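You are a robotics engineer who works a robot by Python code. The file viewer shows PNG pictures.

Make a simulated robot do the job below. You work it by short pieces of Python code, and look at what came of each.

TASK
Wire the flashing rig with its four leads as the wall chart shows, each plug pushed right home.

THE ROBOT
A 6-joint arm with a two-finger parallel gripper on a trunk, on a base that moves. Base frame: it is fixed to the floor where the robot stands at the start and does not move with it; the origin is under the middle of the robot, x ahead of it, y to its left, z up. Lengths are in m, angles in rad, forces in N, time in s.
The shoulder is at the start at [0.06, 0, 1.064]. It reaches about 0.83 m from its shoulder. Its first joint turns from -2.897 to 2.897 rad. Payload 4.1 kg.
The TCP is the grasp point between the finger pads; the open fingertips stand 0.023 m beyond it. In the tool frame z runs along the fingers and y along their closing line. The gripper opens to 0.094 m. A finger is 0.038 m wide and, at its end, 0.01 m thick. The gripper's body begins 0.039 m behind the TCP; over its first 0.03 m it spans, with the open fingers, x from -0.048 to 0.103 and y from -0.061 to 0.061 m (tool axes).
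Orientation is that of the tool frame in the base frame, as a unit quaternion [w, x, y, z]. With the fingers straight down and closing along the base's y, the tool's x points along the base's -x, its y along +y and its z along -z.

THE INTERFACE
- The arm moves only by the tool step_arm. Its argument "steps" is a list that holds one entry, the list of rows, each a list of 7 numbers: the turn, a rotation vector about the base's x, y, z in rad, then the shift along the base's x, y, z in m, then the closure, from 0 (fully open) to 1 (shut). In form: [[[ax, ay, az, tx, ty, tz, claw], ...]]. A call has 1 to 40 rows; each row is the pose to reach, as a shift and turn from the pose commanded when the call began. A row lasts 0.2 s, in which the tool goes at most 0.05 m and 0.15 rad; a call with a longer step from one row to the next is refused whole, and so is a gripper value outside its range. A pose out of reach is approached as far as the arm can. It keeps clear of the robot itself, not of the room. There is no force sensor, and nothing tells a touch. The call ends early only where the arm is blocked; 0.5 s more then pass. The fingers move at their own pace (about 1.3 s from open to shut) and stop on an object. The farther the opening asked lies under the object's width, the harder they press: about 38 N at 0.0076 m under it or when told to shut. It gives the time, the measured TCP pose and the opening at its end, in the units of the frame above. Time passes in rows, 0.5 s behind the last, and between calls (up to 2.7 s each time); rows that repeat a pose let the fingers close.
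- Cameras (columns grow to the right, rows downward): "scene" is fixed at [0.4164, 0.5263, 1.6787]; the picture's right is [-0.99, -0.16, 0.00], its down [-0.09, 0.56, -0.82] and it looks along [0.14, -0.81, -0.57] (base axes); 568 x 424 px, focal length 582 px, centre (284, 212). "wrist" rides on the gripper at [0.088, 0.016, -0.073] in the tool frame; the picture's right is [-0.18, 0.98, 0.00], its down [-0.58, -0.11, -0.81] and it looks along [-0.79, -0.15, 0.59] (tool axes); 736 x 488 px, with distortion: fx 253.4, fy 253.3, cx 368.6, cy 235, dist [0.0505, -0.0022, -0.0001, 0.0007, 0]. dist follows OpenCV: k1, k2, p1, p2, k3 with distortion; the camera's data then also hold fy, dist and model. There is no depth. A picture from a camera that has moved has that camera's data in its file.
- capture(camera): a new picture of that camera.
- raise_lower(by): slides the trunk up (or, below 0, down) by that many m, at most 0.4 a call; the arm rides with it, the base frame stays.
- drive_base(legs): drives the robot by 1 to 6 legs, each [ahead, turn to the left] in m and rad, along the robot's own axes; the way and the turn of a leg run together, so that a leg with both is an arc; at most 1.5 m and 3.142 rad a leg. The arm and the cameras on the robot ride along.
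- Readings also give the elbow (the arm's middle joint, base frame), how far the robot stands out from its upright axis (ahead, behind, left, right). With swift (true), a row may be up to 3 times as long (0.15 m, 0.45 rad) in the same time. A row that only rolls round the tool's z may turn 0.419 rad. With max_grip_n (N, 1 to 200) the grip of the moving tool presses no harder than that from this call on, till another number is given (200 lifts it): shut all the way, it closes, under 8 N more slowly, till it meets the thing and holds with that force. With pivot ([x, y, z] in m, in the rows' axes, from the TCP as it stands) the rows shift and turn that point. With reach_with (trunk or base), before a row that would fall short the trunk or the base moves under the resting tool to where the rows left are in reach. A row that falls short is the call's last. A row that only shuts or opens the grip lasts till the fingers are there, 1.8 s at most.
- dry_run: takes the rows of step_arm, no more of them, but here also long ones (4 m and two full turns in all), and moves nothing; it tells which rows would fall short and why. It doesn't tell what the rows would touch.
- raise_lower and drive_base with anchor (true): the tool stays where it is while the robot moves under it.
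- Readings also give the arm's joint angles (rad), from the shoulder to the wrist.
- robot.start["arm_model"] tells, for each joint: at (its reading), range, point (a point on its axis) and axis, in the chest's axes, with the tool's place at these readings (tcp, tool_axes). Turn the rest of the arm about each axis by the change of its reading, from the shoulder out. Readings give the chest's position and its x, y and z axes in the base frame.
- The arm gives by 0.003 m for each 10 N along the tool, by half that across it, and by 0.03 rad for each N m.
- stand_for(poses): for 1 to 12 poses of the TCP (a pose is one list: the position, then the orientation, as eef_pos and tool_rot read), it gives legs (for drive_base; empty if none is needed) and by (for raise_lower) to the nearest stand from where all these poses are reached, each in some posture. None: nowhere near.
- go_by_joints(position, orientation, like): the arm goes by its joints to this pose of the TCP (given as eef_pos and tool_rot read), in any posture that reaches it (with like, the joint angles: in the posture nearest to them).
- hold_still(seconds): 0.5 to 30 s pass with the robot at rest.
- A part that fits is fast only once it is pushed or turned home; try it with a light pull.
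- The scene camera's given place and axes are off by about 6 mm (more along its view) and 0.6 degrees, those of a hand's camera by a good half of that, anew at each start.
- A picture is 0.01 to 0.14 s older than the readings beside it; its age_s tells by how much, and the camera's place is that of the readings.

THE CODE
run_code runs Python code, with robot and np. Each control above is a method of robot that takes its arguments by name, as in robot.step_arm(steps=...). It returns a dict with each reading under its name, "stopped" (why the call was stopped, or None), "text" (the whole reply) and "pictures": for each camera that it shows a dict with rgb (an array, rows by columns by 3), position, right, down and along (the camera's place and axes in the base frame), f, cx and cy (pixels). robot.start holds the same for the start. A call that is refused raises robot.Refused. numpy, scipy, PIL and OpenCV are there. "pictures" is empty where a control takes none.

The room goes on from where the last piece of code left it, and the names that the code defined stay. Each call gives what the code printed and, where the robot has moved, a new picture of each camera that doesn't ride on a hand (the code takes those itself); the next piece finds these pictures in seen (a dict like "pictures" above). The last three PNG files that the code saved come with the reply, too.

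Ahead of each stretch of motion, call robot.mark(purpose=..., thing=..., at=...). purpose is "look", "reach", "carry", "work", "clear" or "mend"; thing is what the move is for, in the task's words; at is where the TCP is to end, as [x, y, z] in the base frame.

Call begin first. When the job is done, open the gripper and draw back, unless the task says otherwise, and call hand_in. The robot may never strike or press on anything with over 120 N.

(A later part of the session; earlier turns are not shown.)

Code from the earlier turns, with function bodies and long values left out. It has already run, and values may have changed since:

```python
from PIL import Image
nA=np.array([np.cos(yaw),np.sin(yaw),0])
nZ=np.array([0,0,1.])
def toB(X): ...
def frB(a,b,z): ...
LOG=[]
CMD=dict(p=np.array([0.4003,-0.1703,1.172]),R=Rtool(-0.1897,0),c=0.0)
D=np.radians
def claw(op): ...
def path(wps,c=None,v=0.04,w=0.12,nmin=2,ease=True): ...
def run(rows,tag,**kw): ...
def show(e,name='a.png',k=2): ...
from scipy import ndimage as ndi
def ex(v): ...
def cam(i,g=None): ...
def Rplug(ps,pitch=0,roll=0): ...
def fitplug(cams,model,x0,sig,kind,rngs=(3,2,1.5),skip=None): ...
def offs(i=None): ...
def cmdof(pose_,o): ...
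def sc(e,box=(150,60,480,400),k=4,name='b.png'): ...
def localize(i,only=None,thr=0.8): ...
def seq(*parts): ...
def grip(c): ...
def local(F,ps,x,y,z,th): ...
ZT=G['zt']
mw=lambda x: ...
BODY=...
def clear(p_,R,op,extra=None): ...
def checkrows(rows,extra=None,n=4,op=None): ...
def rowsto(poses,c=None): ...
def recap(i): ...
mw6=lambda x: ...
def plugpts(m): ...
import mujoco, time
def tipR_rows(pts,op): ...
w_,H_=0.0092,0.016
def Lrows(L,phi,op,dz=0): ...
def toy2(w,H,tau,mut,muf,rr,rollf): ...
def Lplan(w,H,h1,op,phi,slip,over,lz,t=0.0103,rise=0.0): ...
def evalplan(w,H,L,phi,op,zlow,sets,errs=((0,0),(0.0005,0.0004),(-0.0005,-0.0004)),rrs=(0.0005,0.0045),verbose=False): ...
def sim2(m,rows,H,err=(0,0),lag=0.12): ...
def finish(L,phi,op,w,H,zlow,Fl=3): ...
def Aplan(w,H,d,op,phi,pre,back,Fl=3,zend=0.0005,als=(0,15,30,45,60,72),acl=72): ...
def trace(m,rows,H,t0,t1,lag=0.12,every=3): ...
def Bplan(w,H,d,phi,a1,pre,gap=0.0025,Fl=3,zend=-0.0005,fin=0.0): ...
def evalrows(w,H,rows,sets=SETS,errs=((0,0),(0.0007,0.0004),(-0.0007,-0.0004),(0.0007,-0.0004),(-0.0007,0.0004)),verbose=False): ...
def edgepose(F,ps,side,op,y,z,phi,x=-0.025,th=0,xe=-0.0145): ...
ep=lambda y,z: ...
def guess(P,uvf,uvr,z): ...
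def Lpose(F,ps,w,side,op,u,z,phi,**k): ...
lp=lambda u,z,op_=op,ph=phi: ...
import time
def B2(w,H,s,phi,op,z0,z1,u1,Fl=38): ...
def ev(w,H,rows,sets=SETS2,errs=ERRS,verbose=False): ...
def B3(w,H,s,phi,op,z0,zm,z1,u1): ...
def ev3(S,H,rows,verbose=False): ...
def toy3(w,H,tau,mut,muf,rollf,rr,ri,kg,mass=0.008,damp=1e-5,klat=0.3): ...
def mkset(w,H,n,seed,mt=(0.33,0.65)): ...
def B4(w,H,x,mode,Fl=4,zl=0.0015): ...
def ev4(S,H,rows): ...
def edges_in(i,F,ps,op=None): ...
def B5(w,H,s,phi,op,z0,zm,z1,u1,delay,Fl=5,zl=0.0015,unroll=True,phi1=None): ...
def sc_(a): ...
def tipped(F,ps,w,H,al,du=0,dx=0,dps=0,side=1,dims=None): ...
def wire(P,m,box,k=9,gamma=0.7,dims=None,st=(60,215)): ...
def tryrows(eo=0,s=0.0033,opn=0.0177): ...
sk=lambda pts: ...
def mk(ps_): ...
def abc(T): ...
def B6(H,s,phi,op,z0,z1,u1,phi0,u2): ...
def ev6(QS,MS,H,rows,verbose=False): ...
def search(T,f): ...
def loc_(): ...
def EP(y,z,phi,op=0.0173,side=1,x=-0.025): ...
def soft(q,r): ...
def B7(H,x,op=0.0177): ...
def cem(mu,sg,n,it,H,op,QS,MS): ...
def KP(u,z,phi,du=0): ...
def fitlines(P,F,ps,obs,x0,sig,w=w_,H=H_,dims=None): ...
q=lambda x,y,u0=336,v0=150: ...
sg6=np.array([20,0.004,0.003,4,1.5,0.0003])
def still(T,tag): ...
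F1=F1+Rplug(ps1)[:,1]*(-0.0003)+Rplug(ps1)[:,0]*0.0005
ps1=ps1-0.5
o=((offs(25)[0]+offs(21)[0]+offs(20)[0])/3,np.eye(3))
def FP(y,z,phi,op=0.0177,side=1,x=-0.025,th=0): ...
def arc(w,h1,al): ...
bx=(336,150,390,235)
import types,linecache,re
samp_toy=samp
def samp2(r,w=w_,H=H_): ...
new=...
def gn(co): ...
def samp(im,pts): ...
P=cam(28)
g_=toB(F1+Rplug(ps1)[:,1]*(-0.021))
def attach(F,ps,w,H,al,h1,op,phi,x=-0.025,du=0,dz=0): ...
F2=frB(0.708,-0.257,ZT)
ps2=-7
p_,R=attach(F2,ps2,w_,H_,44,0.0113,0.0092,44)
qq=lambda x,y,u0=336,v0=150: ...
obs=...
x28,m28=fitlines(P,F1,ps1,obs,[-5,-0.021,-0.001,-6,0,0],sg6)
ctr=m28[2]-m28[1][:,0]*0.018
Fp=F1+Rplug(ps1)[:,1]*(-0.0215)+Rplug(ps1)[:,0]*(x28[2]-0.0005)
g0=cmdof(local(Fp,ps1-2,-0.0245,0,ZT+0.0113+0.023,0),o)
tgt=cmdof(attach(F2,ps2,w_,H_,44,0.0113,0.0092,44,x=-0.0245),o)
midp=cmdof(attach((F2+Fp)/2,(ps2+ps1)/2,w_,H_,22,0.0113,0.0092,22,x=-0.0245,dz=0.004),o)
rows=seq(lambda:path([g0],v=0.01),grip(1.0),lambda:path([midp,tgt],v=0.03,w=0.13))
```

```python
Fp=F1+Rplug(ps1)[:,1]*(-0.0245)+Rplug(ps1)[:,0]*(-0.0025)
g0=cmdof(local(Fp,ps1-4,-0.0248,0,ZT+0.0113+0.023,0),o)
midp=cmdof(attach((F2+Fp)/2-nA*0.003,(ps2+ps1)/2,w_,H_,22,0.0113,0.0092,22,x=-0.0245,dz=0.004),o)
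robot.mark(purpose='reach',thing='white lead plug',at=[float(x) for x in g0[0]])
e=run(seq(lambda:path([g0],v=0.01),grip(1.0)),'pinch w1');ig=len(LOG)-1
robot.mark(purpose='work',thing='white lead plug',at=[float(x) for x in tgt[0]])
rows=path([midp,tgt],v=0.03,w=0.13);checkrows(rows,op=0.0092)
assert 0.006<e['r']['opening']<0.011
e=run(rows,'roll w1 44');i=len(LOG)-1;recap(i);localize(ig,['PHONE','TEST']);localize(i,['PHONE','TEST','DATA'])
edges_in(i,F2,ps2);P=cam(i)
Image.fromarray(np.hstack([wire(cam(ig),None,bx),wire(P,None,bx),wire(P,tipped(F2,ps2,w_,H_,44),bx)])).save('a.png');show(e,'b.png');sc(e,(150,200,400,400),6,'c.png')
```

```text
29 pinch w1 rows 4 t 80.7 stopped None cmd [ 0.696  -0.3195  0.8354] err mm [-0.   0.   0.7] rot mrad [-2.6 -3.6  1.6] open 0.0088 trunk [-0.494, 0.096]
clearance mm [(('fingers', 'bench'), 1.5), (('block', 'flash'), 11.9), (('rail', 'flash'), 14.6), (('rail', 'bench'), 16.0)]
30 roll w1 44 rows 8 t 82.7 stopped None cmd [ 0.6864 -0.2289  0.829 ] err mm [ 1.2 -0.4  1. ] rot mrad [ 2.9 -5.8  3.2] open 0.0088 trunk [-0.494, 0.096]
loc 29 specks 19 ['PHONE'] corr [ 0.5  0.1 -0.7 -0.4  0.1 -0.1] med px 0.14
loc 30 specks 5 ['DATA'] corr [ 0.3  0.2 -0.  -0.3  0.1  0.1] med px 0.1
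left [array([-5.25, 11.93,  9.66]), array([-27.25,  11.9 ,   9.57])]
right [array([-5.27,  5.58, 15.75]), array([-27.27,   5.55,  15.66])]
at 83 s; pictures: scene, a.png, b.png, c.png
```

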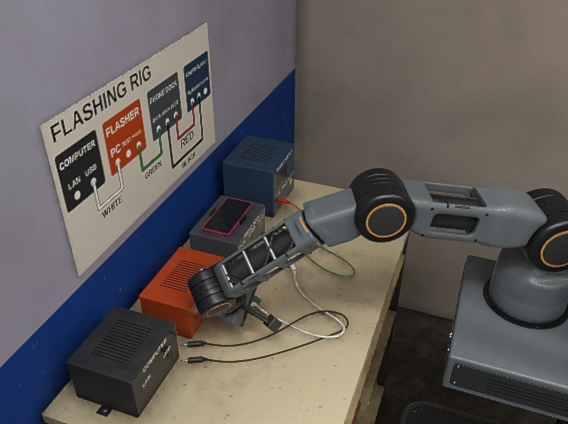

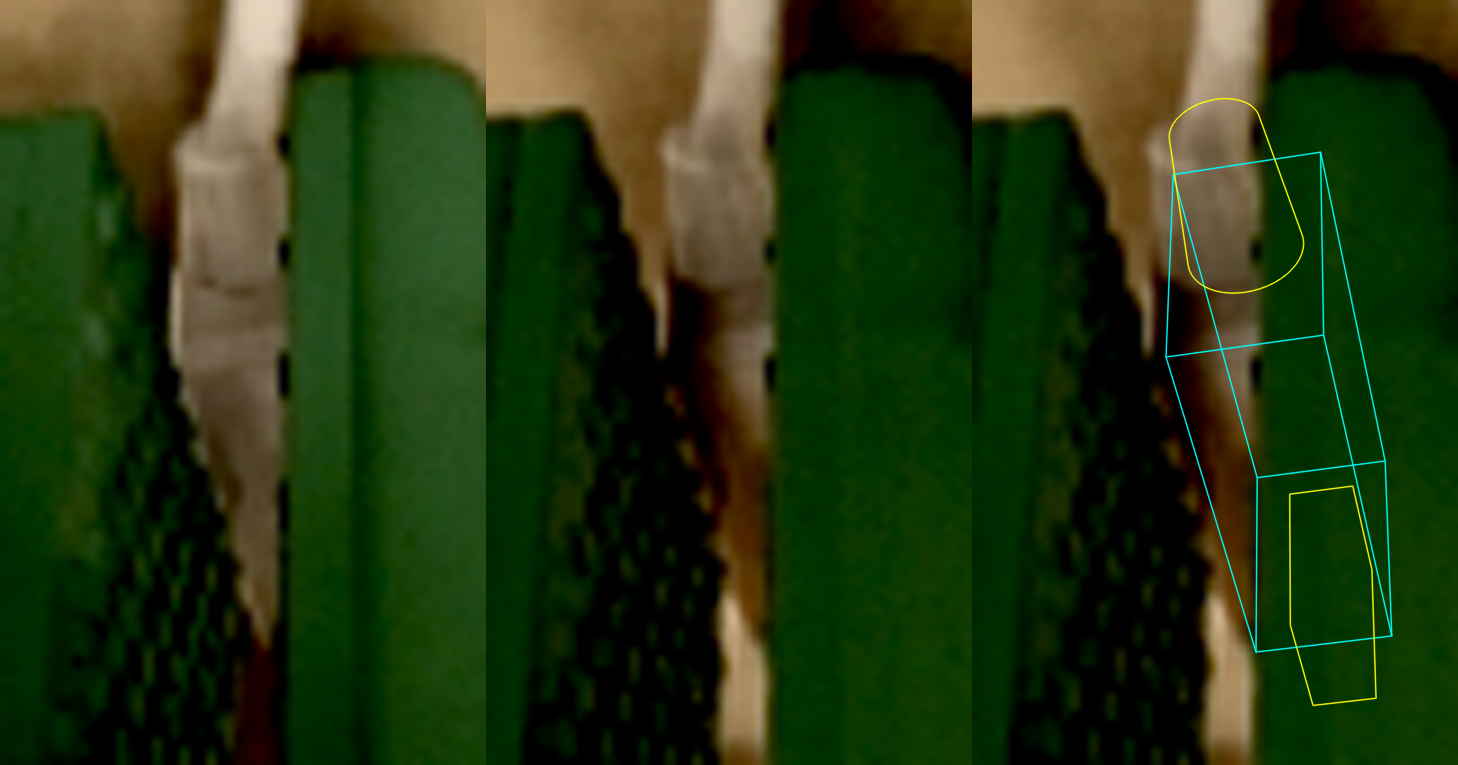

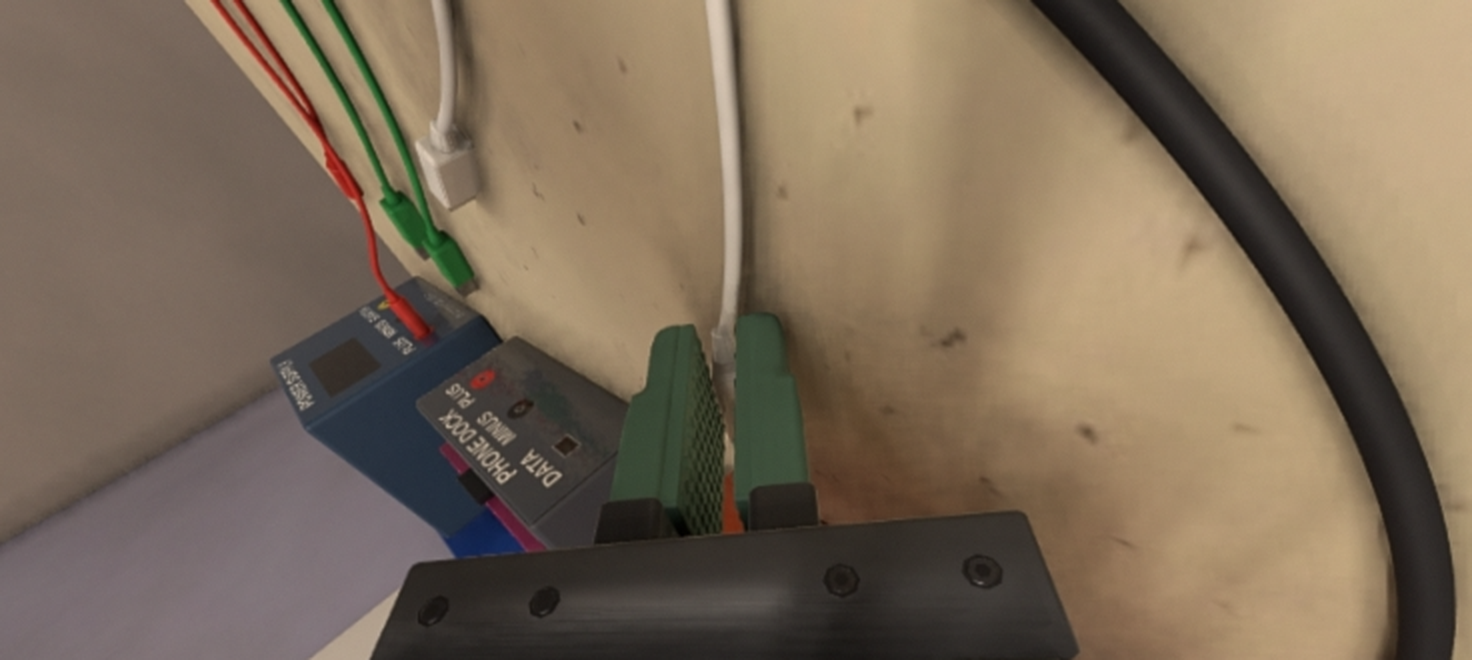

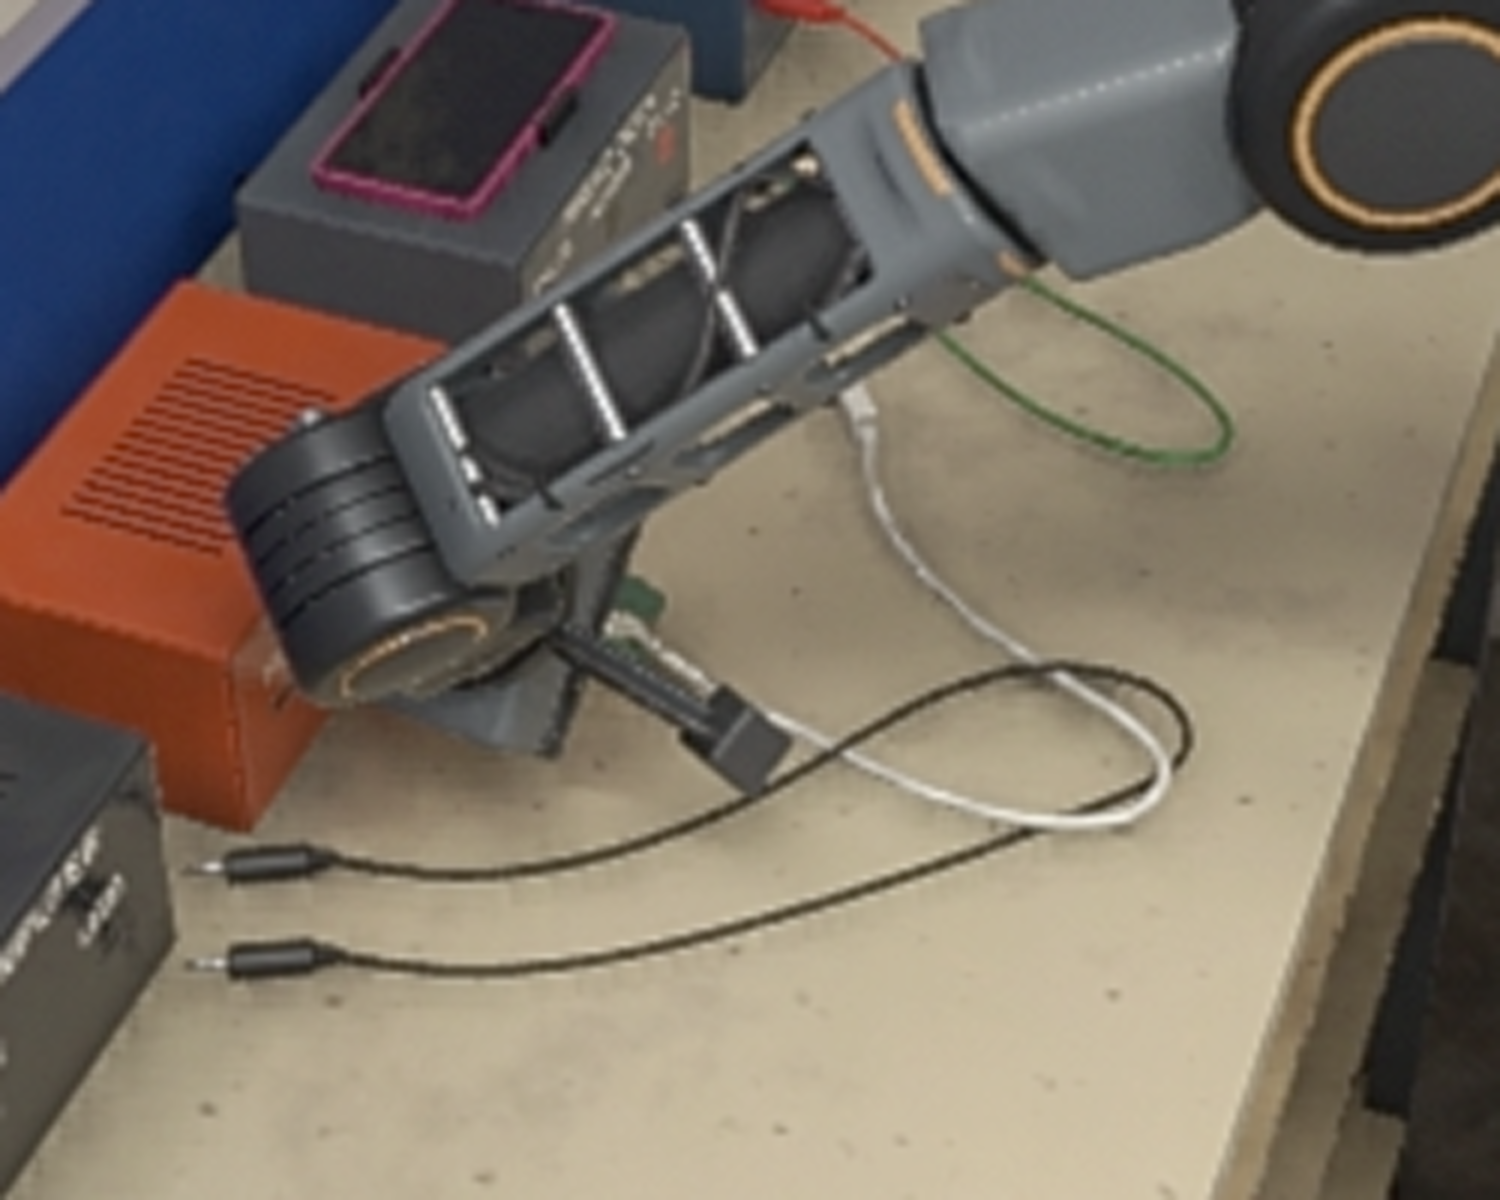

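```python
o30=offs(30);print(np.round(1000*toB(o30[0]),2))
o=((o30[0]+offs(29)[0])/2*np.array([1,1,0])+nZ*0.0004,np.eye(3))
def RP(y,z,phi,op,x=-0.0245,th=0,dps=0): return cmdof(edgepose(F2,ps2+dps,-1,op,y*1e-3,z*1e-3,phi,x=x,th=th),o)
s0=(CMD['p']-nZ*0.001+Rplug(ps2)[:,1]*0.0005,CMD['R'])
way=[RP(6.3,14.7,37,0.0125),RP(8.3,13.6,30,0.0125),RP(10.6,12.1,22.5,0.0125),RP(12.8,10.2,15,0.0125),RP(14.3,8.3,8,0.0125)]
rows=seq(lambda:rowsto([s0]),grip(claw(0.0127)),lambda:rowsto(way));checkrows(rows)
robot.mark(purpose='work',thing='white lead plug',at=[float(x) for x in way[-1][0]])
e=run(rows,'press flat w1');i=len(LOG)-1;recap(i);localize(i,['PHONE','TEST','DATA'])
edges_in(i,F2,ps2);P=cam(i)
Image.fromarray(np.hstack([wire(P,None,bx),wire(P,tipped(F2,ps2,w_,H_,90,-0.0007),bx)])).save('a.png');show(e,'b.png')
```

```text
[ 0.39 -0.69  1.01]
clearance mm [(('fingers', 'bench'), -0.7), (('rail', 'bench'), 15.0), (('block', 'flash'), 17.0), (('rail', 'flash'), 35.3)]
31 press flat w1 rows 7 t 84.5 stopped None cmd [ 0.6864 -0.2301  0.8306] err mm [1.2 2.2 9.2] rot mrad [-5.9 -7.3 -1.4] open 0.0128 trunk [-0.494, 0.096]
loc 31 specks 13 [] corr [ 0.5  0.7  0.4 -0.2  0.1  0.8] med px 0.14
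left [array([-4.93, 29.54, 15.47]), array([-26.92,  29.56,  15.3 ])]
right [array([-4.95, 16.87, 17.31]), array([-26.95,  16.89,  17.13])]
at 84 s; pictures: scene, a.png, b.png
```

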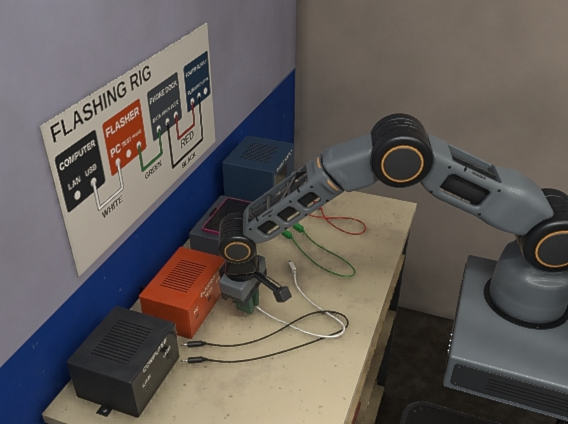

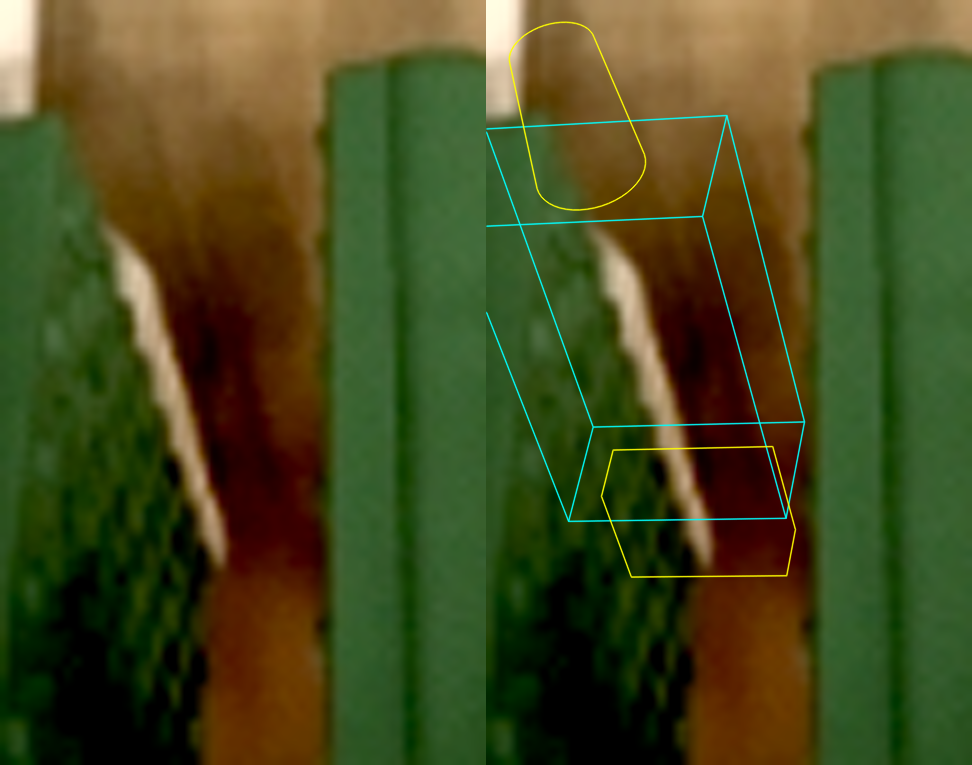

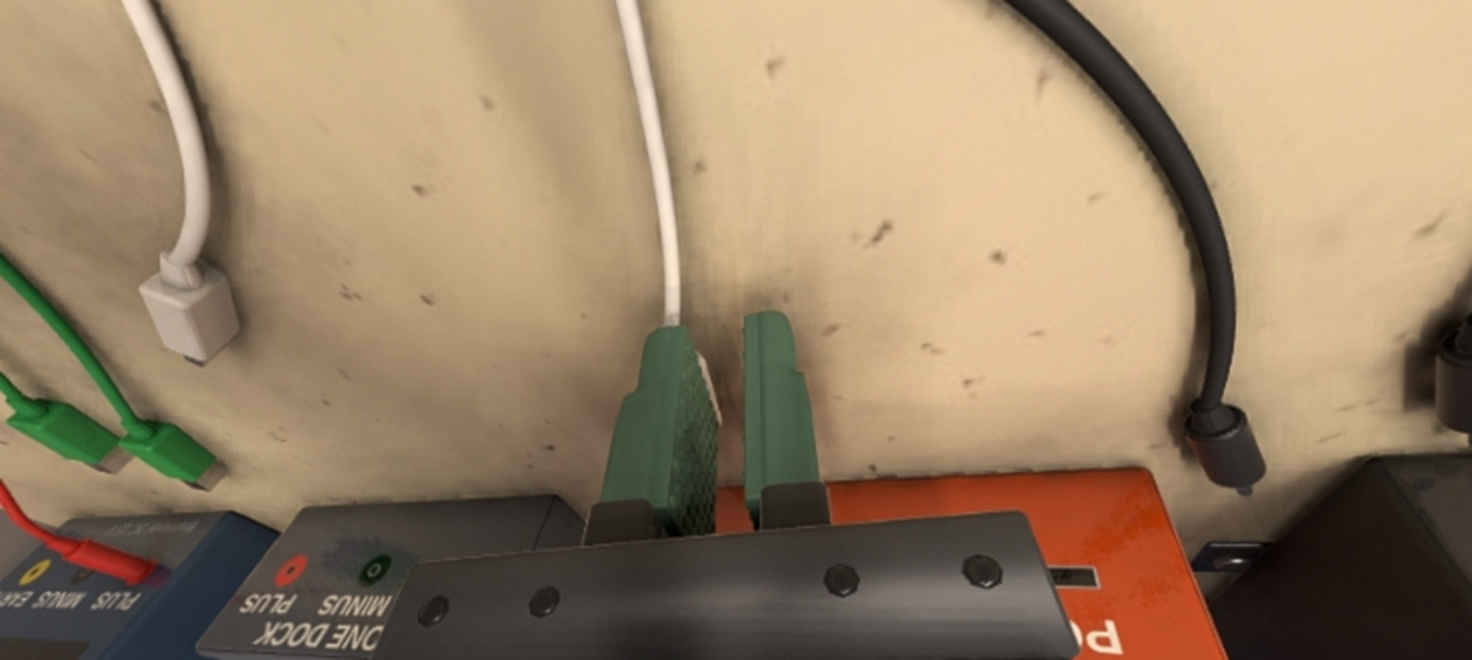

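```python
P=cam(31)
Image.fromarray(np.hstack([wire(P,tipped(F2,ps2,w_,H_,al,du),(320,140,380,225),k=8) for al,du in((8,0.0105),(0,0.012),(30,0.005))])).save('a.png')
tg=(CMD['p']+nZ*0.0125-Rplug(ps2)[:,1]*0.001,CMD['R'])
robot.mark(purpose='mend',thing='white lead plug',at=[float(x) for x in tg[0]])
e=run(path([tg],v=0.008),'lift off w1');i=len(LOG)-1;recap(i);localize(i,['PHONE','TEST','PC','DATA','dkMINUS','dkPLUS'])
edges_in(i,F2,ps2);P=cam(i)
Image.fromarray(np.hstack([wire(P,None,(310,140,380,225),k=8),wire(P,tipped(F2,ps2,w_,H_,0,0.0105),(310,140,380,225),k=8)])).save('b.png')
```

```text
32 lift off w1 rows 3 t 85.6 stopped None cmd [ 0.6863 -0.2311  0.8431] err mm [-0.5  0.5 -0.6] rot mrad [ 1.9 -1.1 -1.9] open 0.0129 trunk [-0.494, 0.096]
loc 32 specks 16 ['dkMINUS', 'dkPLUS'] corr [-0.8  0.7 -0.7  0.1 -0.7  0.6] med px 0.12
left [array([-5.18, 25.43, 18.92]), array([-27.18,  25.48,  18.92])]
right [array([-5.21, 12.65, 20.71]), array([-27.21,  12.7 ,  20.7 ])]
at 86 s; pictures: scene, a.png, b.png
```

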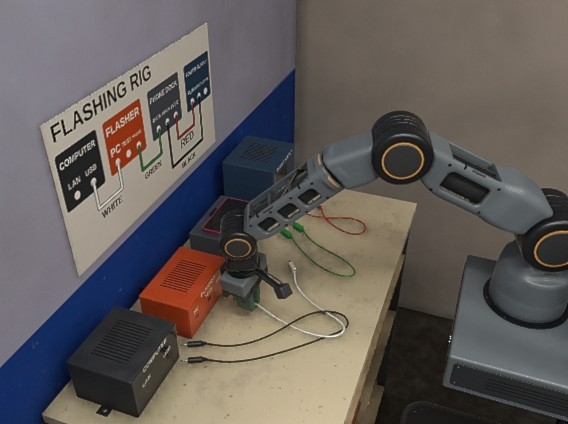

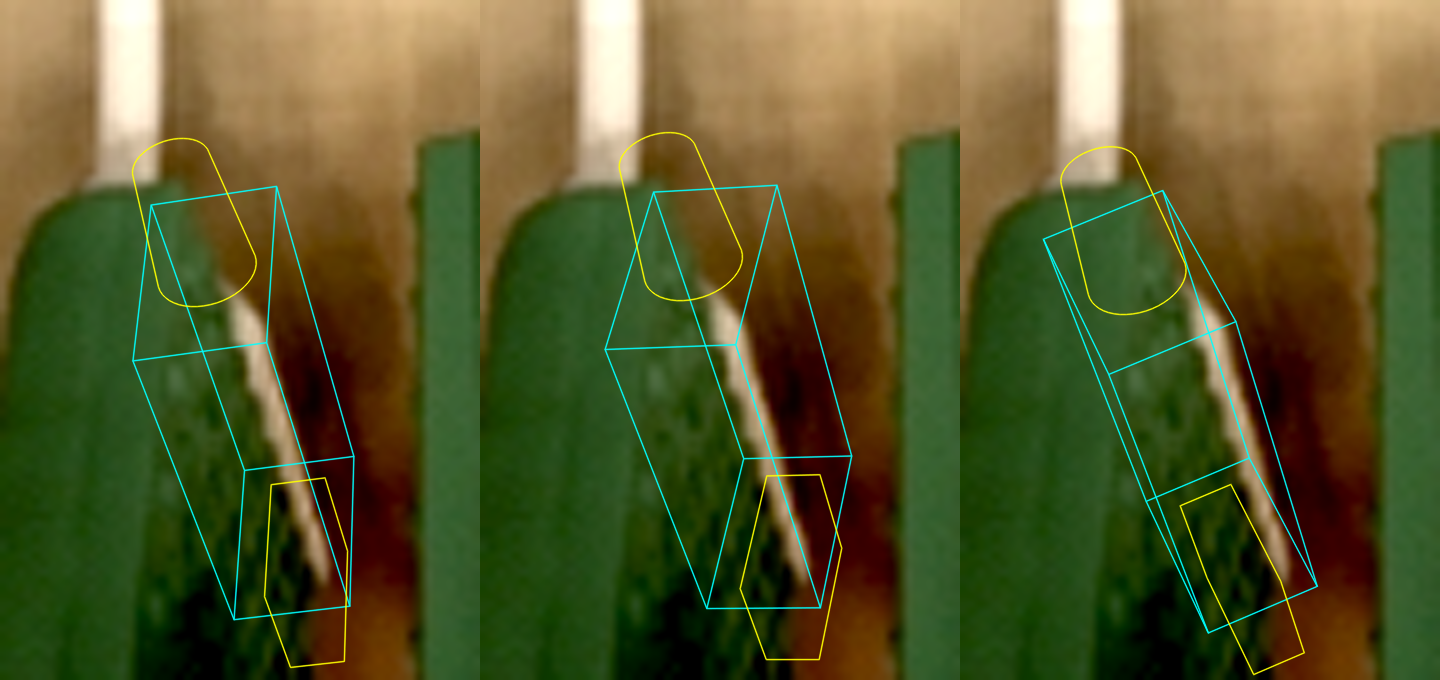

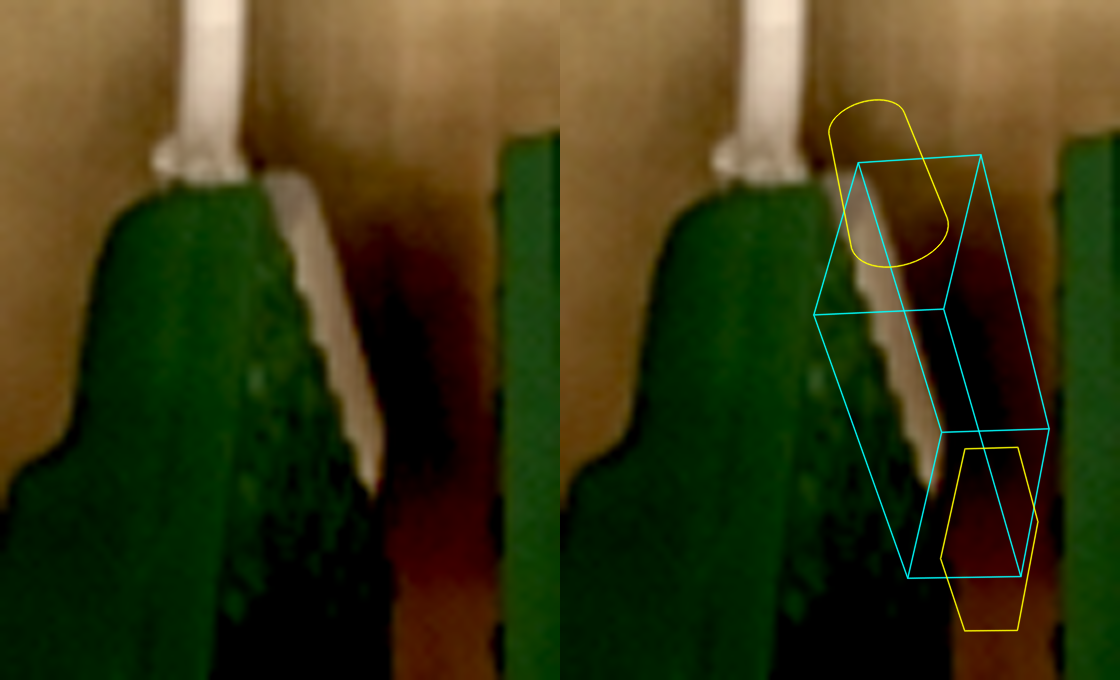

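```python
def mk2(q):
    m=toy3(q['w'],q['H'],q['tau'],q['mut'],q['muf'],q['rf'],q['rr'],q['ri'],q['kg'],mass=q['mass'],damp=q['dm'],klat=q['kl']);m.opt.impratio=q['imp']
    for k in range(m.npair):
        n=(mujoco.mj_id2name(m,mujoco.mjtObj.mjOBJ_GEOM,m.pair_geom1[k]),mujoco.mj_id2name(m,mujoco.mjtObj.mjOBJ_GEOM,m.pair_geom2[k]))
        if 'plug' in n and 'tab' in n:
            m.pair_solimp[k,:2]=(0.99,0.999)
            if q['rt']: m.pair_dim[k]=6;m.pair_friction[k,2:]=q['rt']
        elif 'plug' in n: m.pair_solimp[k,:2]=(q['d0'],0.99)
        else: m.pair_friction[k,:2]=max(q['mut'],q['muf'])
    return m
def sampq(r,w=w_,H=H_):
    return dict(w=w,H=H,tau=r.uniform(9,80),mut=r.uniform(0.2,1.0),muf=float(np.exp(r.uniform(np.log(0.05),np.log(1.5)))),rf=r.choice([0,0,0,0.001,0.003,0.01]),rt=r.choice([0,0,0,0.001,0.002,0.004]),rr=r.uniform(0.0003,0.001),ri=0,kg=r.choice([5000,10000]),dm=r.choice([1e-5,1e-4]),kl=r.choice([0.3,3]),imp=r.choice([1,3,10,30]),d0=r.choice([0.8,0.95,0.99]),mass=r.choice([0.004,0.008,0.015]),er=(r.normal(0,0.0005),r.normal(0,0.0003)),eo=r.normal(0,0.0003))
def Lr(u,z,phi,op,T=0.2,F=38): return Lrows([(u*1e-3,z*1e-3)],phi,op*1e-3)[0][:4]+(T,F)
E1=[Lr(-3.3,19.5,36,17.7),Lr(-3.3,15.5,34.5,17.7),Lr(-3.3,12.5,34,17.7),Lr(0,12.0,32,17.7),Lr(3.5,11.6,29.6,17.7),Lr(3.5,11.6,29.6,17.7,0.5),Lr(2.8,11.6,29.6,17.7,0.7)]
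e2=[Lr(-3.5,18,29.5,17.6),Lr(-3.5,13.6,29.5,17.6),Lr(-3.5,13.6,29.5,17.6,0.4),Lr(-0.1,13.0,29.5,17.6),Lr(3.3,12.4,29.5,17.6),Lr(6.7,12.0,29.5,17.6),Lr(10,11.7,29.5,17.6),Lr(10,11.7,29.5,17.6,0.35)]
E2=e2+[e2[-1][:3]+(0.005,0.8,10),e2[-1][:3]+(0.005,1.0,10)]
r=np.random.default_rng(11);AB2=[]
def abc2(T):
    t0=time.time()
    while time.time()-t0<T:
        q=sampq(r);m=mk2(q);a=sim2(m,E1,H_,q['er']);al=a[-2,0];A_=a[-2,1]-(8*np.sin(D(al))-4.6*np.cos(D(al)))-4.6
        if not(7<al<19 and abs(A_+0.3)<1.2 and a[-1,4]>2.5 and a[-1,0]>4): AB2.append(None);continue
        b=sim2(m,E2,H_,q['er']);al2=b[-1,0];A2=b[-1,1]-(8*np.sin(D(al2))-4.6*np.cos(D(al2)))-4.6
        AB2.append((q,a,b,A_,A2))
    ok=[t for t in AB2 if t];print(len(AB2),len(ok))
    for q,a,b,A_,A2 in ok[:45]: print([round(float(q[k]),3) for k in('mut','muf','rf','rt','imp','d0','mass')],np.round(a[-3:,0]).astype(int).tolist(),round(A_,1),'|',np.round(b[-4:,0]).astype(int).tolist(),'A',round(A2,1),'op',round(b[-1,5],1),'dz',round(b[-1,4],1))
    return ok
ok2=abc2(120)
```

```text
2358 195
[0.555, 0.725, 0.003, 0.004, 3.0, 0.95, 0.004] [8, 16, 16] 0.7 | [28, 31, 24, 13] A 4.1 op 14.1 dz 2.4
[0.296, 0.208, 0.0, 0.0, 3.0, 0.8, 0.004] [9, 16, 13] -0.2 | [5, 0, -29, -29] A 8.1 op 8.4 dz 0.0
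[0.79, 1.358, 0.01, 0.0, 10.0, 0.99, 0.004] [9, 18, 20] 0.5 | [30, 24, 15, 14] A 3.1 op 15.7 dz 2.0
[0.492, 0.084, 0.0, 0.001, 30.0, 0.95, 0.015] [8, 18, 17] -0.1 | [0, 0, -29, -29] A 9.9 op 9.1 dz 0.0
[0.974, 0.377, 0.0, 0.002, 3.0, 0.8, 0.015] [11, 19, 16] 0.0 | [34, 34, 43, 49] A -0.1 op 16.1 dz 1.4
[0.865, 0.052, 0.0, 0.0, 10.0, 0.8, 0.015] [6, 16, 14] -0.0 | [29, 0, -29, -29] A 8.8 op 8.8 dz 0.0
[0.559, 0.256, 0.003, 0.0, 30.0, 0.99, 0.004] [8, 15, 15] 0.0 | [0, 0, 0, -1] A 5.0 op 13.4 dz 1.0
[0.26, 0.23, 0.001, 0.001, 30.0, 0.99, 0.008] [9, 17, 17] 0.3 | [0, 0, -30, -29] A 9.2 op 9.2 dz 0.0
[0.678, 0.066, 0.0, 0.0, 1.0, 0.95, 0.015] [4, 14, 14] -0.3 | [30, 30, 31, 31] A 1.1 op 8.7 dz 5.7
[0.482, 0.148, 0.001, 0.0, 10.0, 0.95, 0.004] [7, 15, 15] -0.1 | [0, 0, -30, -29] A 8.8 op 9.0 dz 0.0
[0.661, 0.112, 0.0, 0.0, 30.0, 0.99, 0.015] [9, 19, 17] -0.0 | [33, 38, 46, 46] A 0.4 op 17.0 dz 1.5
[0.723, 0.088, 0.0, 0.001, 30.0, 0.99, 0.008] [3, 14, 12] -0.0 | [30, 31, 34, 34] A 0.7 op 11.4 dz 5.3
[0.989, 0.348, 0.0, 0.004, 30.0, 0.99, 0.015] [7, 16, 17] 0.2 | [33, 36, 37, 37] A 0.5 op 17.9 dz 2.2
[0.752, 0.079, 0.0, 0.001, 10.0, 0.95, 0.015] [7, 18, 16] -0.1 | [-2, 0, -29, -29] A 9.5 op 9.1 dz 0.0
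[0.808, 0.1, 0.0, 0.0, 10.0, 0.99, 0.004] [5, 15, 14] -0.1 | [31, 36, 46, 48] A -0.9 op 16.8 dz 1.6
[0.358, 0.2, 0.001, 0.0, 10.0, 0.8, 0.004] [9, 18, 16] -0.1 | [-11, 0, -29, -29] A 8.6 op 8.4 dz 0.0
[0.732, 0.167, 0.0, 0.001, 10.0, 0.8, 0.008] [5, 14, 12] -0.0 | [31, 36, 45, 49] A -1.1 op 16.0 dz 1.4
[0.639, 0.095, 0.0, 0.0, 30.0, 0.99, 0.008] [7, 17, 15] -0.0 | [32, 38, 61, 61] A -2.7 op 16.0 dz 1.2
[0.855, 0.339, 0.0, 0.004, 30.0, 0.99, 0.008] [5, 14, 15] 0.3 | [31, 36, 37, 37] A 0.1 op 17.9 dz 2.4
[0.875, 1.343, 0.01, 0.001, 3.0, 0.8, 0.004] [10, 18, 17] -0.1 | [28, 15, -3, -29] A 9.4 op 8.4 dz 0.5
[0.575, 0.282, 0.003, 0.0, 30.0, 0.8, 0.008] [9, 16, 16] -0.0 | [0, 0, -1, -2] A 5.3 op 12.2 dz 1.0
[0.763, 0.466, 0.003, 0.004, 10.0, 0.95, 0.004] [8, 15, 16] 0.5 | [0, 0, -1, -4] A 6.3 op 12.5 dz 1.4
[0.566, 0.984, 0.01, 0.0, 1.0, 0.95, 0.008] [8, 16, 17] 0.2 | [-3, 0, -5, -24] A 8.3 op 9.7 dz 0.7
[0.811, 0.098, 0.0, 0.0, 30.0, 0.8, 0.008] [8, 19, 16] -0.0 | [32, 35, 47, 48] A -0.2 op 16.1 dz 1.6
[0.622, 0.055, 0.0, 0.0, 30.0, 0.95, 0.015] [6, 17, 14] -0.0 | [31, 0, -29, -29] A 8.6 op 9.1 dz 0.0
[0.682, 0.281, 0.003, 0.0, 30.0, 0.99, 0.004] [9, 15, 16] 0.0 | [0, 0, 0, -1] A 5.1 op 13.3 dz 1.2
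[0.97, 0.331, 0.003, 0.0, 30.0, 0.95, 0.008] [11, 18, 19] -0.0 | [1, 0, -1, -1] A 5.6 op 13.0 dz 0.8
[0.521, 0.23, 0.003, 0.0, 30.0, 0.95, 0.004] [6, 12, 12] 0.0 | [0, 0, 0, -1] A 4.8 op 12.8 dz 1.1
[0.792, 0.537, 0.001, 0.002, 3.0, 0.8, 0.008] [10, 18, 17] -0.1 | [33, 36, 47, 60] A -2.1 op 15.3 dz 1.3
[0.73, 1.256, 0.01, 0.0, 3.0, 0.8, 0.015] [9, 17, 14] 0.1 | [28, 32, 40, 46] A -0.3 op 16.4 dz 1.8
[0.676, 0.154, 0.0, 0.0, 3.0, 0.8, 0.008] [8, 16, 13] -0.1 | [32, 35, 51, 60] A -3.1 op 15.3 dz 1.3
[0.354, 0.141, 0.001, 0.0, 10.0, 0.99, 0.008] [9, 17, 17] -0.1 | [0, 0, -29, -29] A 9.3 op 9.2 dz 0.1
[0.86, 0.851, 0.01, 0.004, 1.0, 0.95, 0.015] [6, 13, 13] 0.7 | [0, 0, -2, -9] A 6.1 op 12.0 dz 1.2
[0.701, 0.469, 0.003, 0.0, 3.0, 0.8, 0.004] [10, 18, 16] -0.1 | [30, 35, 46, 58] A -2.3 op 15.2 dz 0.8
[0.97, 0.103, 0.0, 0.001, 10.0, 0.99, 0.008] [8, 19, 17] -0.1 | [30, 0, -29, -29] A 9.9 op 9.2 dz -0.0
[0.856, 0.847, 0.01, 0.004, 30.0, 0.99, 0.008] [6, 11, 12] 0.7 | [0, 0, 0, 0] A 5.8 op 13.4 dz 1.0
[0.791, 0.383, 0.003, 0.002, 1.0, 0.95, 0.015] [8, 17, 17] 0.2 | [0, 0, -4, -15] A 6.9 op 11.4 dz 1.2
[0.256, 0.088, 0.0, 0.001, 10.0, 0.99, 0.015] [3, 14, 14] -0.2 | [0, 0, -29, -29] A 8.4 op 9.2 dz 0.0
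[0.637, 0.131, 0.001, 0.0, 10.0, 0.95, 0.004] [4, 12, 11] -0.0 | [0, 0, -30, -29] A 8.3 op 9.0 dz 0.0
[0.407, 0.072, 0.0, 0.0, 30.0, 0.99, 0.015] [7, 18, 16] -0.0 | [-2, 0, -29, -29] A 8.9 op 9.2 dz 0.0
[0.841, 1.38, 0.01, 0.001, 10.0, 0.99, 0.004] [9, 18, 19] 0.5 | [26, 28, 28, 27] A 1.5 op 17.4 dz 1.8
[0.898, 1.006, 0.01, 0.001, 30.0, 0.8, 0.008] [8, 17, 18] 0.2 | [17, 7, 3, 1] A 4.8 op 12.8 dz 1.1
[0.59, 0.075, 0.0, 0.0, 3.0, 0.8, 0.015] [9, 18, 16] -0.1 | [31, 0, -29, -29] A 9.4 op 8.7 dz 0.0
[0.378, 0.185, 0.001, 0.0, 30.0, 0.99, 0.004] [8, 17, 16] -0.0 | [-7, 0, -30, -29] A 8.3 op 9.2 dz 0.0
[0.767, 0.075, 0.0, 0.0, 10.0, 0.99, 0.004] [8, 18, 17] -0.1 | [34, 39, 61, 61] A -2.2 op 16.0 dz 1.4
at 86 s; pictures: none, as the robot has not moved
```

```python
def Rr(u,z,phi,op,T=0.2):
    p=-phi;return (u*1e-3+op*5e-4*np.cos(D(p)),z*1e-3+op*5e-4*np.sin(D(p)),p,op*1e-3,T,38)
def E3(u0): return [Rr(u0,17.5,44,12.7),Rr(u0,16,44,12.7,0.1),Rr(0,14.7,37,12.7),Rr(2.3,13.6,30,12.7),Rr(4.8,12.1,22.5,12.7),Rr(7.4,10.2,15,12.7),Rr(9.3,8.3,8,12.7),Rr(9.3,8.3,8,12.7,0.5)]
def foot(a,w=9.2,H=16): return a[1]-(H/2*np.sin(D(a[0]))-w/2*np.cos(D(a[0])))-w/2
ok2=abc2(60) if False else ok2
sel=[]
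for q,a,b,A_,A2 in ok2:
    c=sim2(mk2(q),E3(-2.8),H_,(0,0));hit=27<c[-1,0]<44 and c[-1,4]>8
    if hit: sel.append((q,a,b,A2,c))
print(len(ok2),len(sel))
for q,a,b,A2,c in sel: print([round(float(q[k]),3) for k in('mut','muf','rf','rt','imp','d0','mass')],np.round(a[-2:,0]).astype(int).tolist(),'|',np.round(b[-4:,0]).astype(int).tolist(),'A',round(A2,1),'op',round(b[-1,5],1),'dz',round(b[-1,4],1),'|',np.round(c[:,0]).astype(int).tolist(),round(foot(c[-1]),1))
```

```text
195 0
at 86 s; pictures: none, as the robot has not moved
```

```python
for q,a,b,A_,A2 in [t for t in ok2 if t[0]['muf']>0.45][:30]+[t for t in ok2 if t[0]['muf']<0.45][:8]:
    out=[]
    for sh in(0,-0.002):
        c=sim2(mk2(q),E3(-2.8),H_,(sh,0));out.append((np.round(c[2:,0]).astype(int).tolist(),round(float(foot(c[-1])),1),round(float(c[-1,4]),1)))
    print([round(float(q[k]),3) for k in('mut','muf','rf','rt','imp','d0')],out)
```

```text
[0.555, 0.725, 0.003, 0.004, 3.0, 0.95] [([4, 8, 14, 17, 13], 1.7, 6.5), ([3, 6, 10, 15, 10], 2.3, 6.8)]
[0.79, 1.358, 0.01, 0.0, 10.0, 0.99] [([0, 0, 0, 1, 5], 0.5, 6.2), ([0, 0, 0, 0, 4], 0.4, 6.4)]
[0.875, 1.343, 0.01, 0.001, 3.0, 0.8] [([4, 9, 13, 16, 11], 0.3, 5.8), ([3, 7, 13, 15, 9], 0.7, 6.1)]
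[0.763, 0.466, 0.003, 0.004, 10.0, 0.95] [([2, 2, 2, 2, 4], 0.3, 5.9), ([1, 2, 3, 3, 5], 0.3, 6.1)]
[0.566, 0.984, 0.01, 0.0, 1.0, 0.95] [([0, 2, 3, 4, 2], 1.5, 6.0), ([0, 1, 3, 5, 7], 1.9, 6.7)]
[0.792, 0.537, 0.001, 0.002, 3.0, 0.8] [([6, 13, 21, 20, 14], 0.2, 6.1), ([5, 10, 17, 18, 11], 0.5, 6.4)]
[0.73, 1.256, 0.01, 0.0, 3.0, 0.8] [([4, 9, 14, 16, 13], 0.3, 6.2), ([3, 7, 12, 15, 11], 0.5, 6.6)]
[0.86, 0.851, 0.01, 0.004, 1.0, 0.95] [([0, 0, 0, 0, 0], 0.1, 6.0), ([0, 0, 1, 0, 0], 1.2, 6.3)]
[0.701, 0.469, 0.003, 0.0, 3.0, 0.8] [([5, 11, 17, 17, 12], 0.1, 5.8), ([3, 7, 14, 15, 9], 0.6, 6.1)]
[0.856, 0.847, 0.01, 0.004, 30.0, 0.99] [([0, 0, 0, 0, 0], 0.0, 6.1), ([0, 0, 0, 0, 0], 0.0, 6.4)]
[0.841, 1.38, 0.01, 0.001, 10.0, 0.99] [([0, 0, 0, 1, 5], 0.5, 6.2), ([0, 0, 0, 0, 4], 0.4, 6.4)]
[0.898, 1.006, 0.01, 0.001, 30.0, 0.8] [([3, 4, 5, 6, 7], 0.2, 5.9), ([2, 4, 7, 9, 10], 0.2, 6.4)]
[0.733, 0.847, 0.01, 0.002, 3.0, 0.99] [([0, 0, 0, 0, 1], 0.1, 6.2), ([0, 0, 0, 0, 1], 0.2, 6.5)]
[0.517, 1.164, 0.0, 0.002, 3.0, 0.8] [([6, 13, 21, 21, 15], 0.2, 6.2), ([5, 9, 16, 18, 11], 0.8, 6.5)]
[0.667, 0.941, 0.01, 0.0, 10.0, 0.99] [([0, 0, 0, 1, 1], 0.3, 6.1), ([0, 0, 0, 0, 1], 0.3, 6.4)]
[0.761, 0.594, 0.003, 0.0, 1.0, 0.95] [([5, 12, 21, 17, 7], 0.7, 6.0), ([4, 8, 15, 16, 10], 2.8, 6.9)]
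[0.703, 0.886, 0.01, 0.0, 30.0, 0.99] [([0, 0, 0, 0, 0], -0.0, 6.1), ([0, 0, 0, 0, 0], 0.0, 6.4)]
[0.859, 1.138, 0.01, 0.0, 3.0, 0.99] [([0, 0, 0, 0, 2], 0.3, 6.3), ([0, 0, 0, 0, 2], 0.4, 6.6)]
[0.986, 1.48, 0.01, 0.001, 10.0, 0.95] [([1, 0, 1, 4, 8], 0.2, 6.3), ([1, 3, 8, 14, 14], 0.4, 7.3)]
[0.809, 0.74, 0.01, 0.001, 30.0, 0.95] [([0, 0, 0, 0, 0], 0.0, 6.0), ([0, 0, 0, 0, 0], 0.0, 6.3)]
[0.718, 1.041, 0.001, 0.001, 1.0, 0.95] [([8, 16, 23, 22, 13], 0.4, 6.5), ([7, 13, 21, 18, 9], 1.1, 6.8)]
[0.593, 0.647, 0.01, 0.0, 3.0, 0.99] [([0, 0, 0, 0, 0], -0.5, 6.0), ([0, 0, 0, 0, 0], 0.1, 6.4)]
[0.803, 0.744, 0.01, 0.001, 30.0, 0.8] [([1, 0, 0, 0, 0], 0.0, 5.8), ([0, 1, 0, 0, 0], 0.0, 6.0)]
[0.587, 0.818, 0.01, 0.0, 3.0, 0.99] [([0, 0, 0, 0, 0], 0.1, 6.2), ([0, 0, 0, 0, 1], 0.2, 6.5)]
[0.805, 0.549, 0.01, 0.0, 30.0, 0.99] [([0, 0, 0, 0, 0], 0.0, 6.0), ([0, 0, 0, 0, 0], 0.0, 6.4)]
[0.905, 0.881, 0.01, 0.001, 10.0, 0.8] [([2, 2, 1, 0, 2], 0.3, 5.6), ([1, 2, 4, 4, 5], 0.5, 5.9)]
[0.791, 1.04, 0.01, 0.002, 30.0, 0.99] [([0, 0, 0, 0, 0], 0.0, 6.2), ([0, 0, 0, 0, 1], 0.1, 6.5)]
[0.793, 0.795, 0.003, 0.004, 30.0, 0.95] [([4, 9, 15, 18, 18], 0.7, 7.4), ([3, 7, 12, 15, 16], 0.8, 7.5)]
[0.954, 1.361, 0.0, 0.004, 3.0, 0.95] [([7, 14, 22, 23, 26], 0.7, 8.1), ([6, 11, 19, 21, 17], 1.0, 7.6)]
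[0.352, 0.664, 0.0, 0.0, 3.0, 0.8] [([8, 16, 23, 20, 11], 0.2, 5.8), ([6, 12, 20, 18, 9], 0.6, 6.1)]
[0.296, 0.208, 0.0, 0.0, 3.0, 0.8] [([8, 16, 22, 14, 11], -0.3, 5.7), ([4, 11, 19, 14, 6], -0.1, 5.9)]
[0.492, 0.084, 0.0, 0.001, 30.0, 0.95] [([2, 11, 20, 12, 9], -0.3, 6.1), ([0, 3, 14, 13, 7], -0.2, 6.4)]
[0.974, 0.377, 0.0, 0.002, 3.0, 0.8] [([7, 14, 22, 22, 27], 0.2, 7.8), ([5, 10, 18, 17, 16], 0.5, 7.3)]
[0.865, 0.052, 0.0, 0.0, 10.0, 0.8] [([4, 13, 0, 0, -4], -0.1, 0.0), ([0, 5, 16, 0, 0], -0.2, 5.9)]
[0.559, 0.256, 0.003, 0.0, 30.0, 0.99] [([0, 0, 0, 0, 1], -0.0, 6.0), ([0, 2, 0, 0, 1], -0.0, 6.2)]
[0.26, 0.23, 0.001, 0.001, 30.0, 0.99] [([3, 9, 3, 0, 0], -3.0, 0.0), ([1, 4, 11, 14, 9], 0.1, 6.6)]
[0.678, 0.066, 0.0, 0.0, 1.0, 0.95] [([5, 14, 20, 6, -1], -0.6, 0.0), ([0, 6, 17, 13, 0], -0.7, 6.1)]
[0.482, 0.148, 0.001, 0.0, 10.0, 0.95] [([3, 0, 0, 0, 1], -0.2, 5.5), ([0, 4, 0, 0, 1], -0.5, 5.9)]
at 86 s; pictures: none, as the robot has not moved
```

```python
def mk3(q):
    m=mk2(q)
    for n in('lead','trail'):
        g=mujoco.mj_name2id(m,mujoco.mjtObj.mjOBJ_GEOM,n+'c');m.geom_pos[g,1]*=q['th']/0.0102
    return m
def sampH(r,w=w_,H=H_):
    q=sampq(r,w,H);q.update(mut=r.uniform(0.33,0.75),muf=r.uniform(0.7,1.5),rf=r.choice([0,0,0,0.0003,0.001]),rt=r.choice([0,0,0,0.0003]),imp=r.choice([10,30]),d0=r.choice([0.95,0.99]),tau=r.uniform(9,50),th=r.uniform(0.0098,0.0112),er=(r.normal(0,0.0006),r.normal(0,0.0005)),w=w+r.normal(0,0.0001))
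    return q
r=np.random.default_rng(21)
QS=[sampH(r) for _ in range(32)];MS=[mk3(q) for q in QS];QS2=[sampH(r) for _ in range(80)];MS2=[mk3(q) for q in QS2]
B7o=B7
def B7(H,x,op=0.0177):
    x=np.array(x,float);x[2]=min(x[2],30);return B7o(H,x,op)
mu=np.array([4.2,13.0,29,5.4,11.5,27,11.5,11.3,22,15,9.5,19.]);sg=np.array([.6,.7,1.5,1.2,1.0,2,1.3,1.0,2,2,1.0,2.5])
mu,sg=cem(mu,sg,24,4,H_,0.0175,QS,MS)
print([round(ev6(QS2,MS2,H_,B7(H_,mu,op)),2) for op in(0.0171,0.0175,0.0179)])
```

```text
0.97 0.88 1.0 [ 4.3 12.9 29.2  5.4 11.3 27.2 11.8 10.6 21.2 14.3  9.7 17.3]
1.0 0.9 1.0 [ 4.2 12.5 28.3  5.6 11.8 28.2 11.1 10.4 21.2 12.1  9.6 17.9]
1.0 0.92 1.0 [ 4.5 12.7 28.2  5.3 11.9 28.5 10.4 10.3 21.2 11.   9.8 18.1]
1.0 0.96 1.0 [ 4.6 12.5 27.4  5.4 11.9 29.5 10.5 10.3 20.8 11.8 10.1 17.6]
[np.float64(0.98), np.float64(0.94), np.float64(0.8)]
at 86 s; pictures: none, as the robot has not moved
```

```python
F1=F2+Rplug(ps2)[:,1]*0.0024;ps1=ps2
o=((offs(32)[0]+offs(25)[0]+offs(21)[0])/3,np.eye(3));print(np.round(1000*toB(o[0]),2))
pre=FP(0,19.5,28,op=0.0173)
rows=path([FP(10,23.5,9,op=0.0173),pre],c=claw(0.0172),v=0.012,w=0.13)
for r_ in rows:
    c=clear(CMD['p']+r_[3:6]+o[0],ex(r_[:3])@CMD['R'],0.0173,{'w1':(plugpts(tipped(F1,ps1,w_,H_,0)),0)});print(round(1000*c['fingers','w1'],1),round(1000*c['fingers','bench'],1),end=' | ')
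rows[:,6]=claw(0.0172);checkrows(rows)
robot.mark(purpose='reach',thing='white lead plug',at=[float(x) for x in pre[0]])
e=run(rows,'pre tip w1 c');i=len(LOG)-1;recap(i);localize(i,['PHONE','TEST','PC','USB'])
edges_in(i,F1,ps1);P=cam(i);bx=(336,150,390,235)
Image.fromarray(np.hstack([wire(P,None,bx),wire(P,tipped(F1,ps1,w_,H_,0),bx)])).save('a.png')
```

```text
[ 0.4  -0.48 -0.05]
5.3 18.3 | 5.5 21.4 | 5.1 19.8 | 6.6 17.2 | 6.4 12.5 | 4.3 8.1 | 3.6 6.7 | clearance mm [(('fingers', 'bench'), 6.8), (('block', 'flash'), 23.1), (('block', 'dock'), 41.1), (('rail', 'flash'), 41.3)]
33 pre tip w1 c rows 7 t 87.4 stopped None cmd [ 0.6808 -0.2694  0.8366] err mm [-0.1 -1.2  1.1] rot mrad [-2.6  0.7  0.2] open 0.017 trunk [-0.494, 0.096]
loc 33 specks 14 ['TEST', 'PC'] corr [-1.6  1.2 -0.1  0.5  0.7 -0.9] med px 0.11
left [array([-5.73,  0.41, 19.51]), array([-27.73,   0.43,  19.54])]
right [array([ -5.75, -14.64,  11.59]), array([-27.75, -14.62,  11.62])]
at 87 s; pictures: scene, a.png
```

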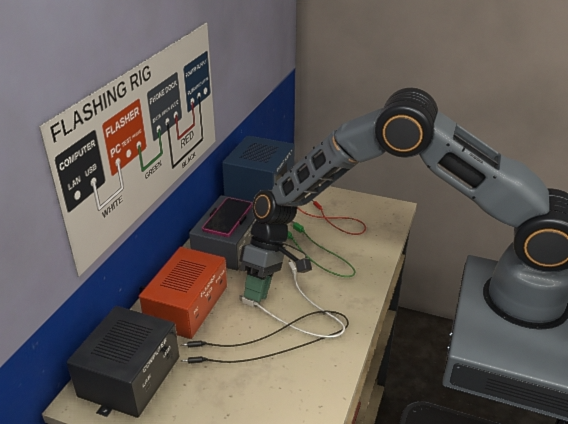

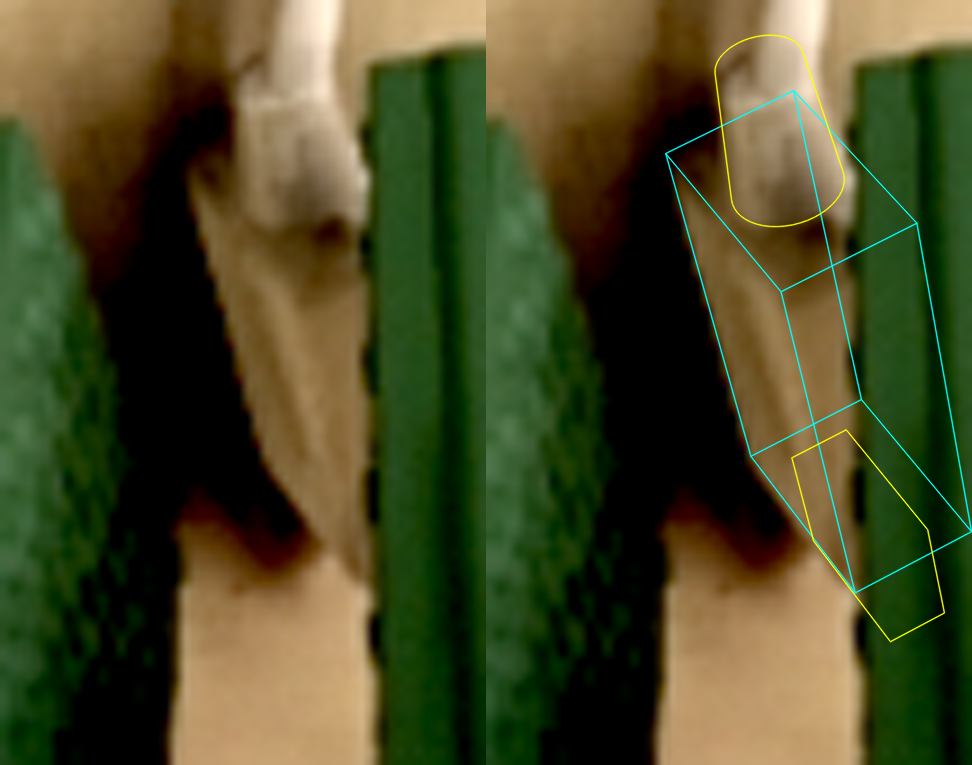

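```python
F1=F1+Rplug(ps1)[:,1]*0.0003;o=(offs(33)[0],np.eye(3))
def KP(u,z,phi): return FP(4.6+u,z,phi,op=0.0171)
robot.mark(purpose='work',thing='white lead plug',at=[float(x) for x in KP(12,10,17.6)[0]])
rows=rowsto([KP(-4.7,15.5,28),KP(-4.7,13.0,28),KP(-1.5,12.6,28),KP(2.0,12.3,28)])
e=run(rows,'tip w1 c1');i=len(LOG)-1;recap(i);localize(i,['PHONE','TEST','PC'])
edges_in(i,F1,ps1);P=cam(i)
Image.fromarray(np.hstack([wire(P,None,bx)]+[wire(P,tipped(F1,ps1,w_,H_,al,du),bx) for al,du in((25,0),(18,0.002),(12,0.0))])).save('a.png')
```

```text
34 tip w1 c1 rows 4 t 88.5 stopped None cmd [ 0.6813 -0.263   0.8292] err mm [-0.5 -1.   3.6] rot mrad [ 3.9 -6.9 -1.8] open 0.0178 trunk [-0.494, 0.096]
loc 34 specks 13 ['TEST', 'PC'] corr [ 0.1  0.6  0.1 -0.  -0.1  0.1] med px 0.14
left [array([-6.19,  5.83, 16.67]), array([-28.19,   5.87,  16.57])]
right [array([-6.18, -9.85,  8.24]), array([-28.18,  -9.81,   8.15])]
at 88 s; pictures: scene, a.png
```

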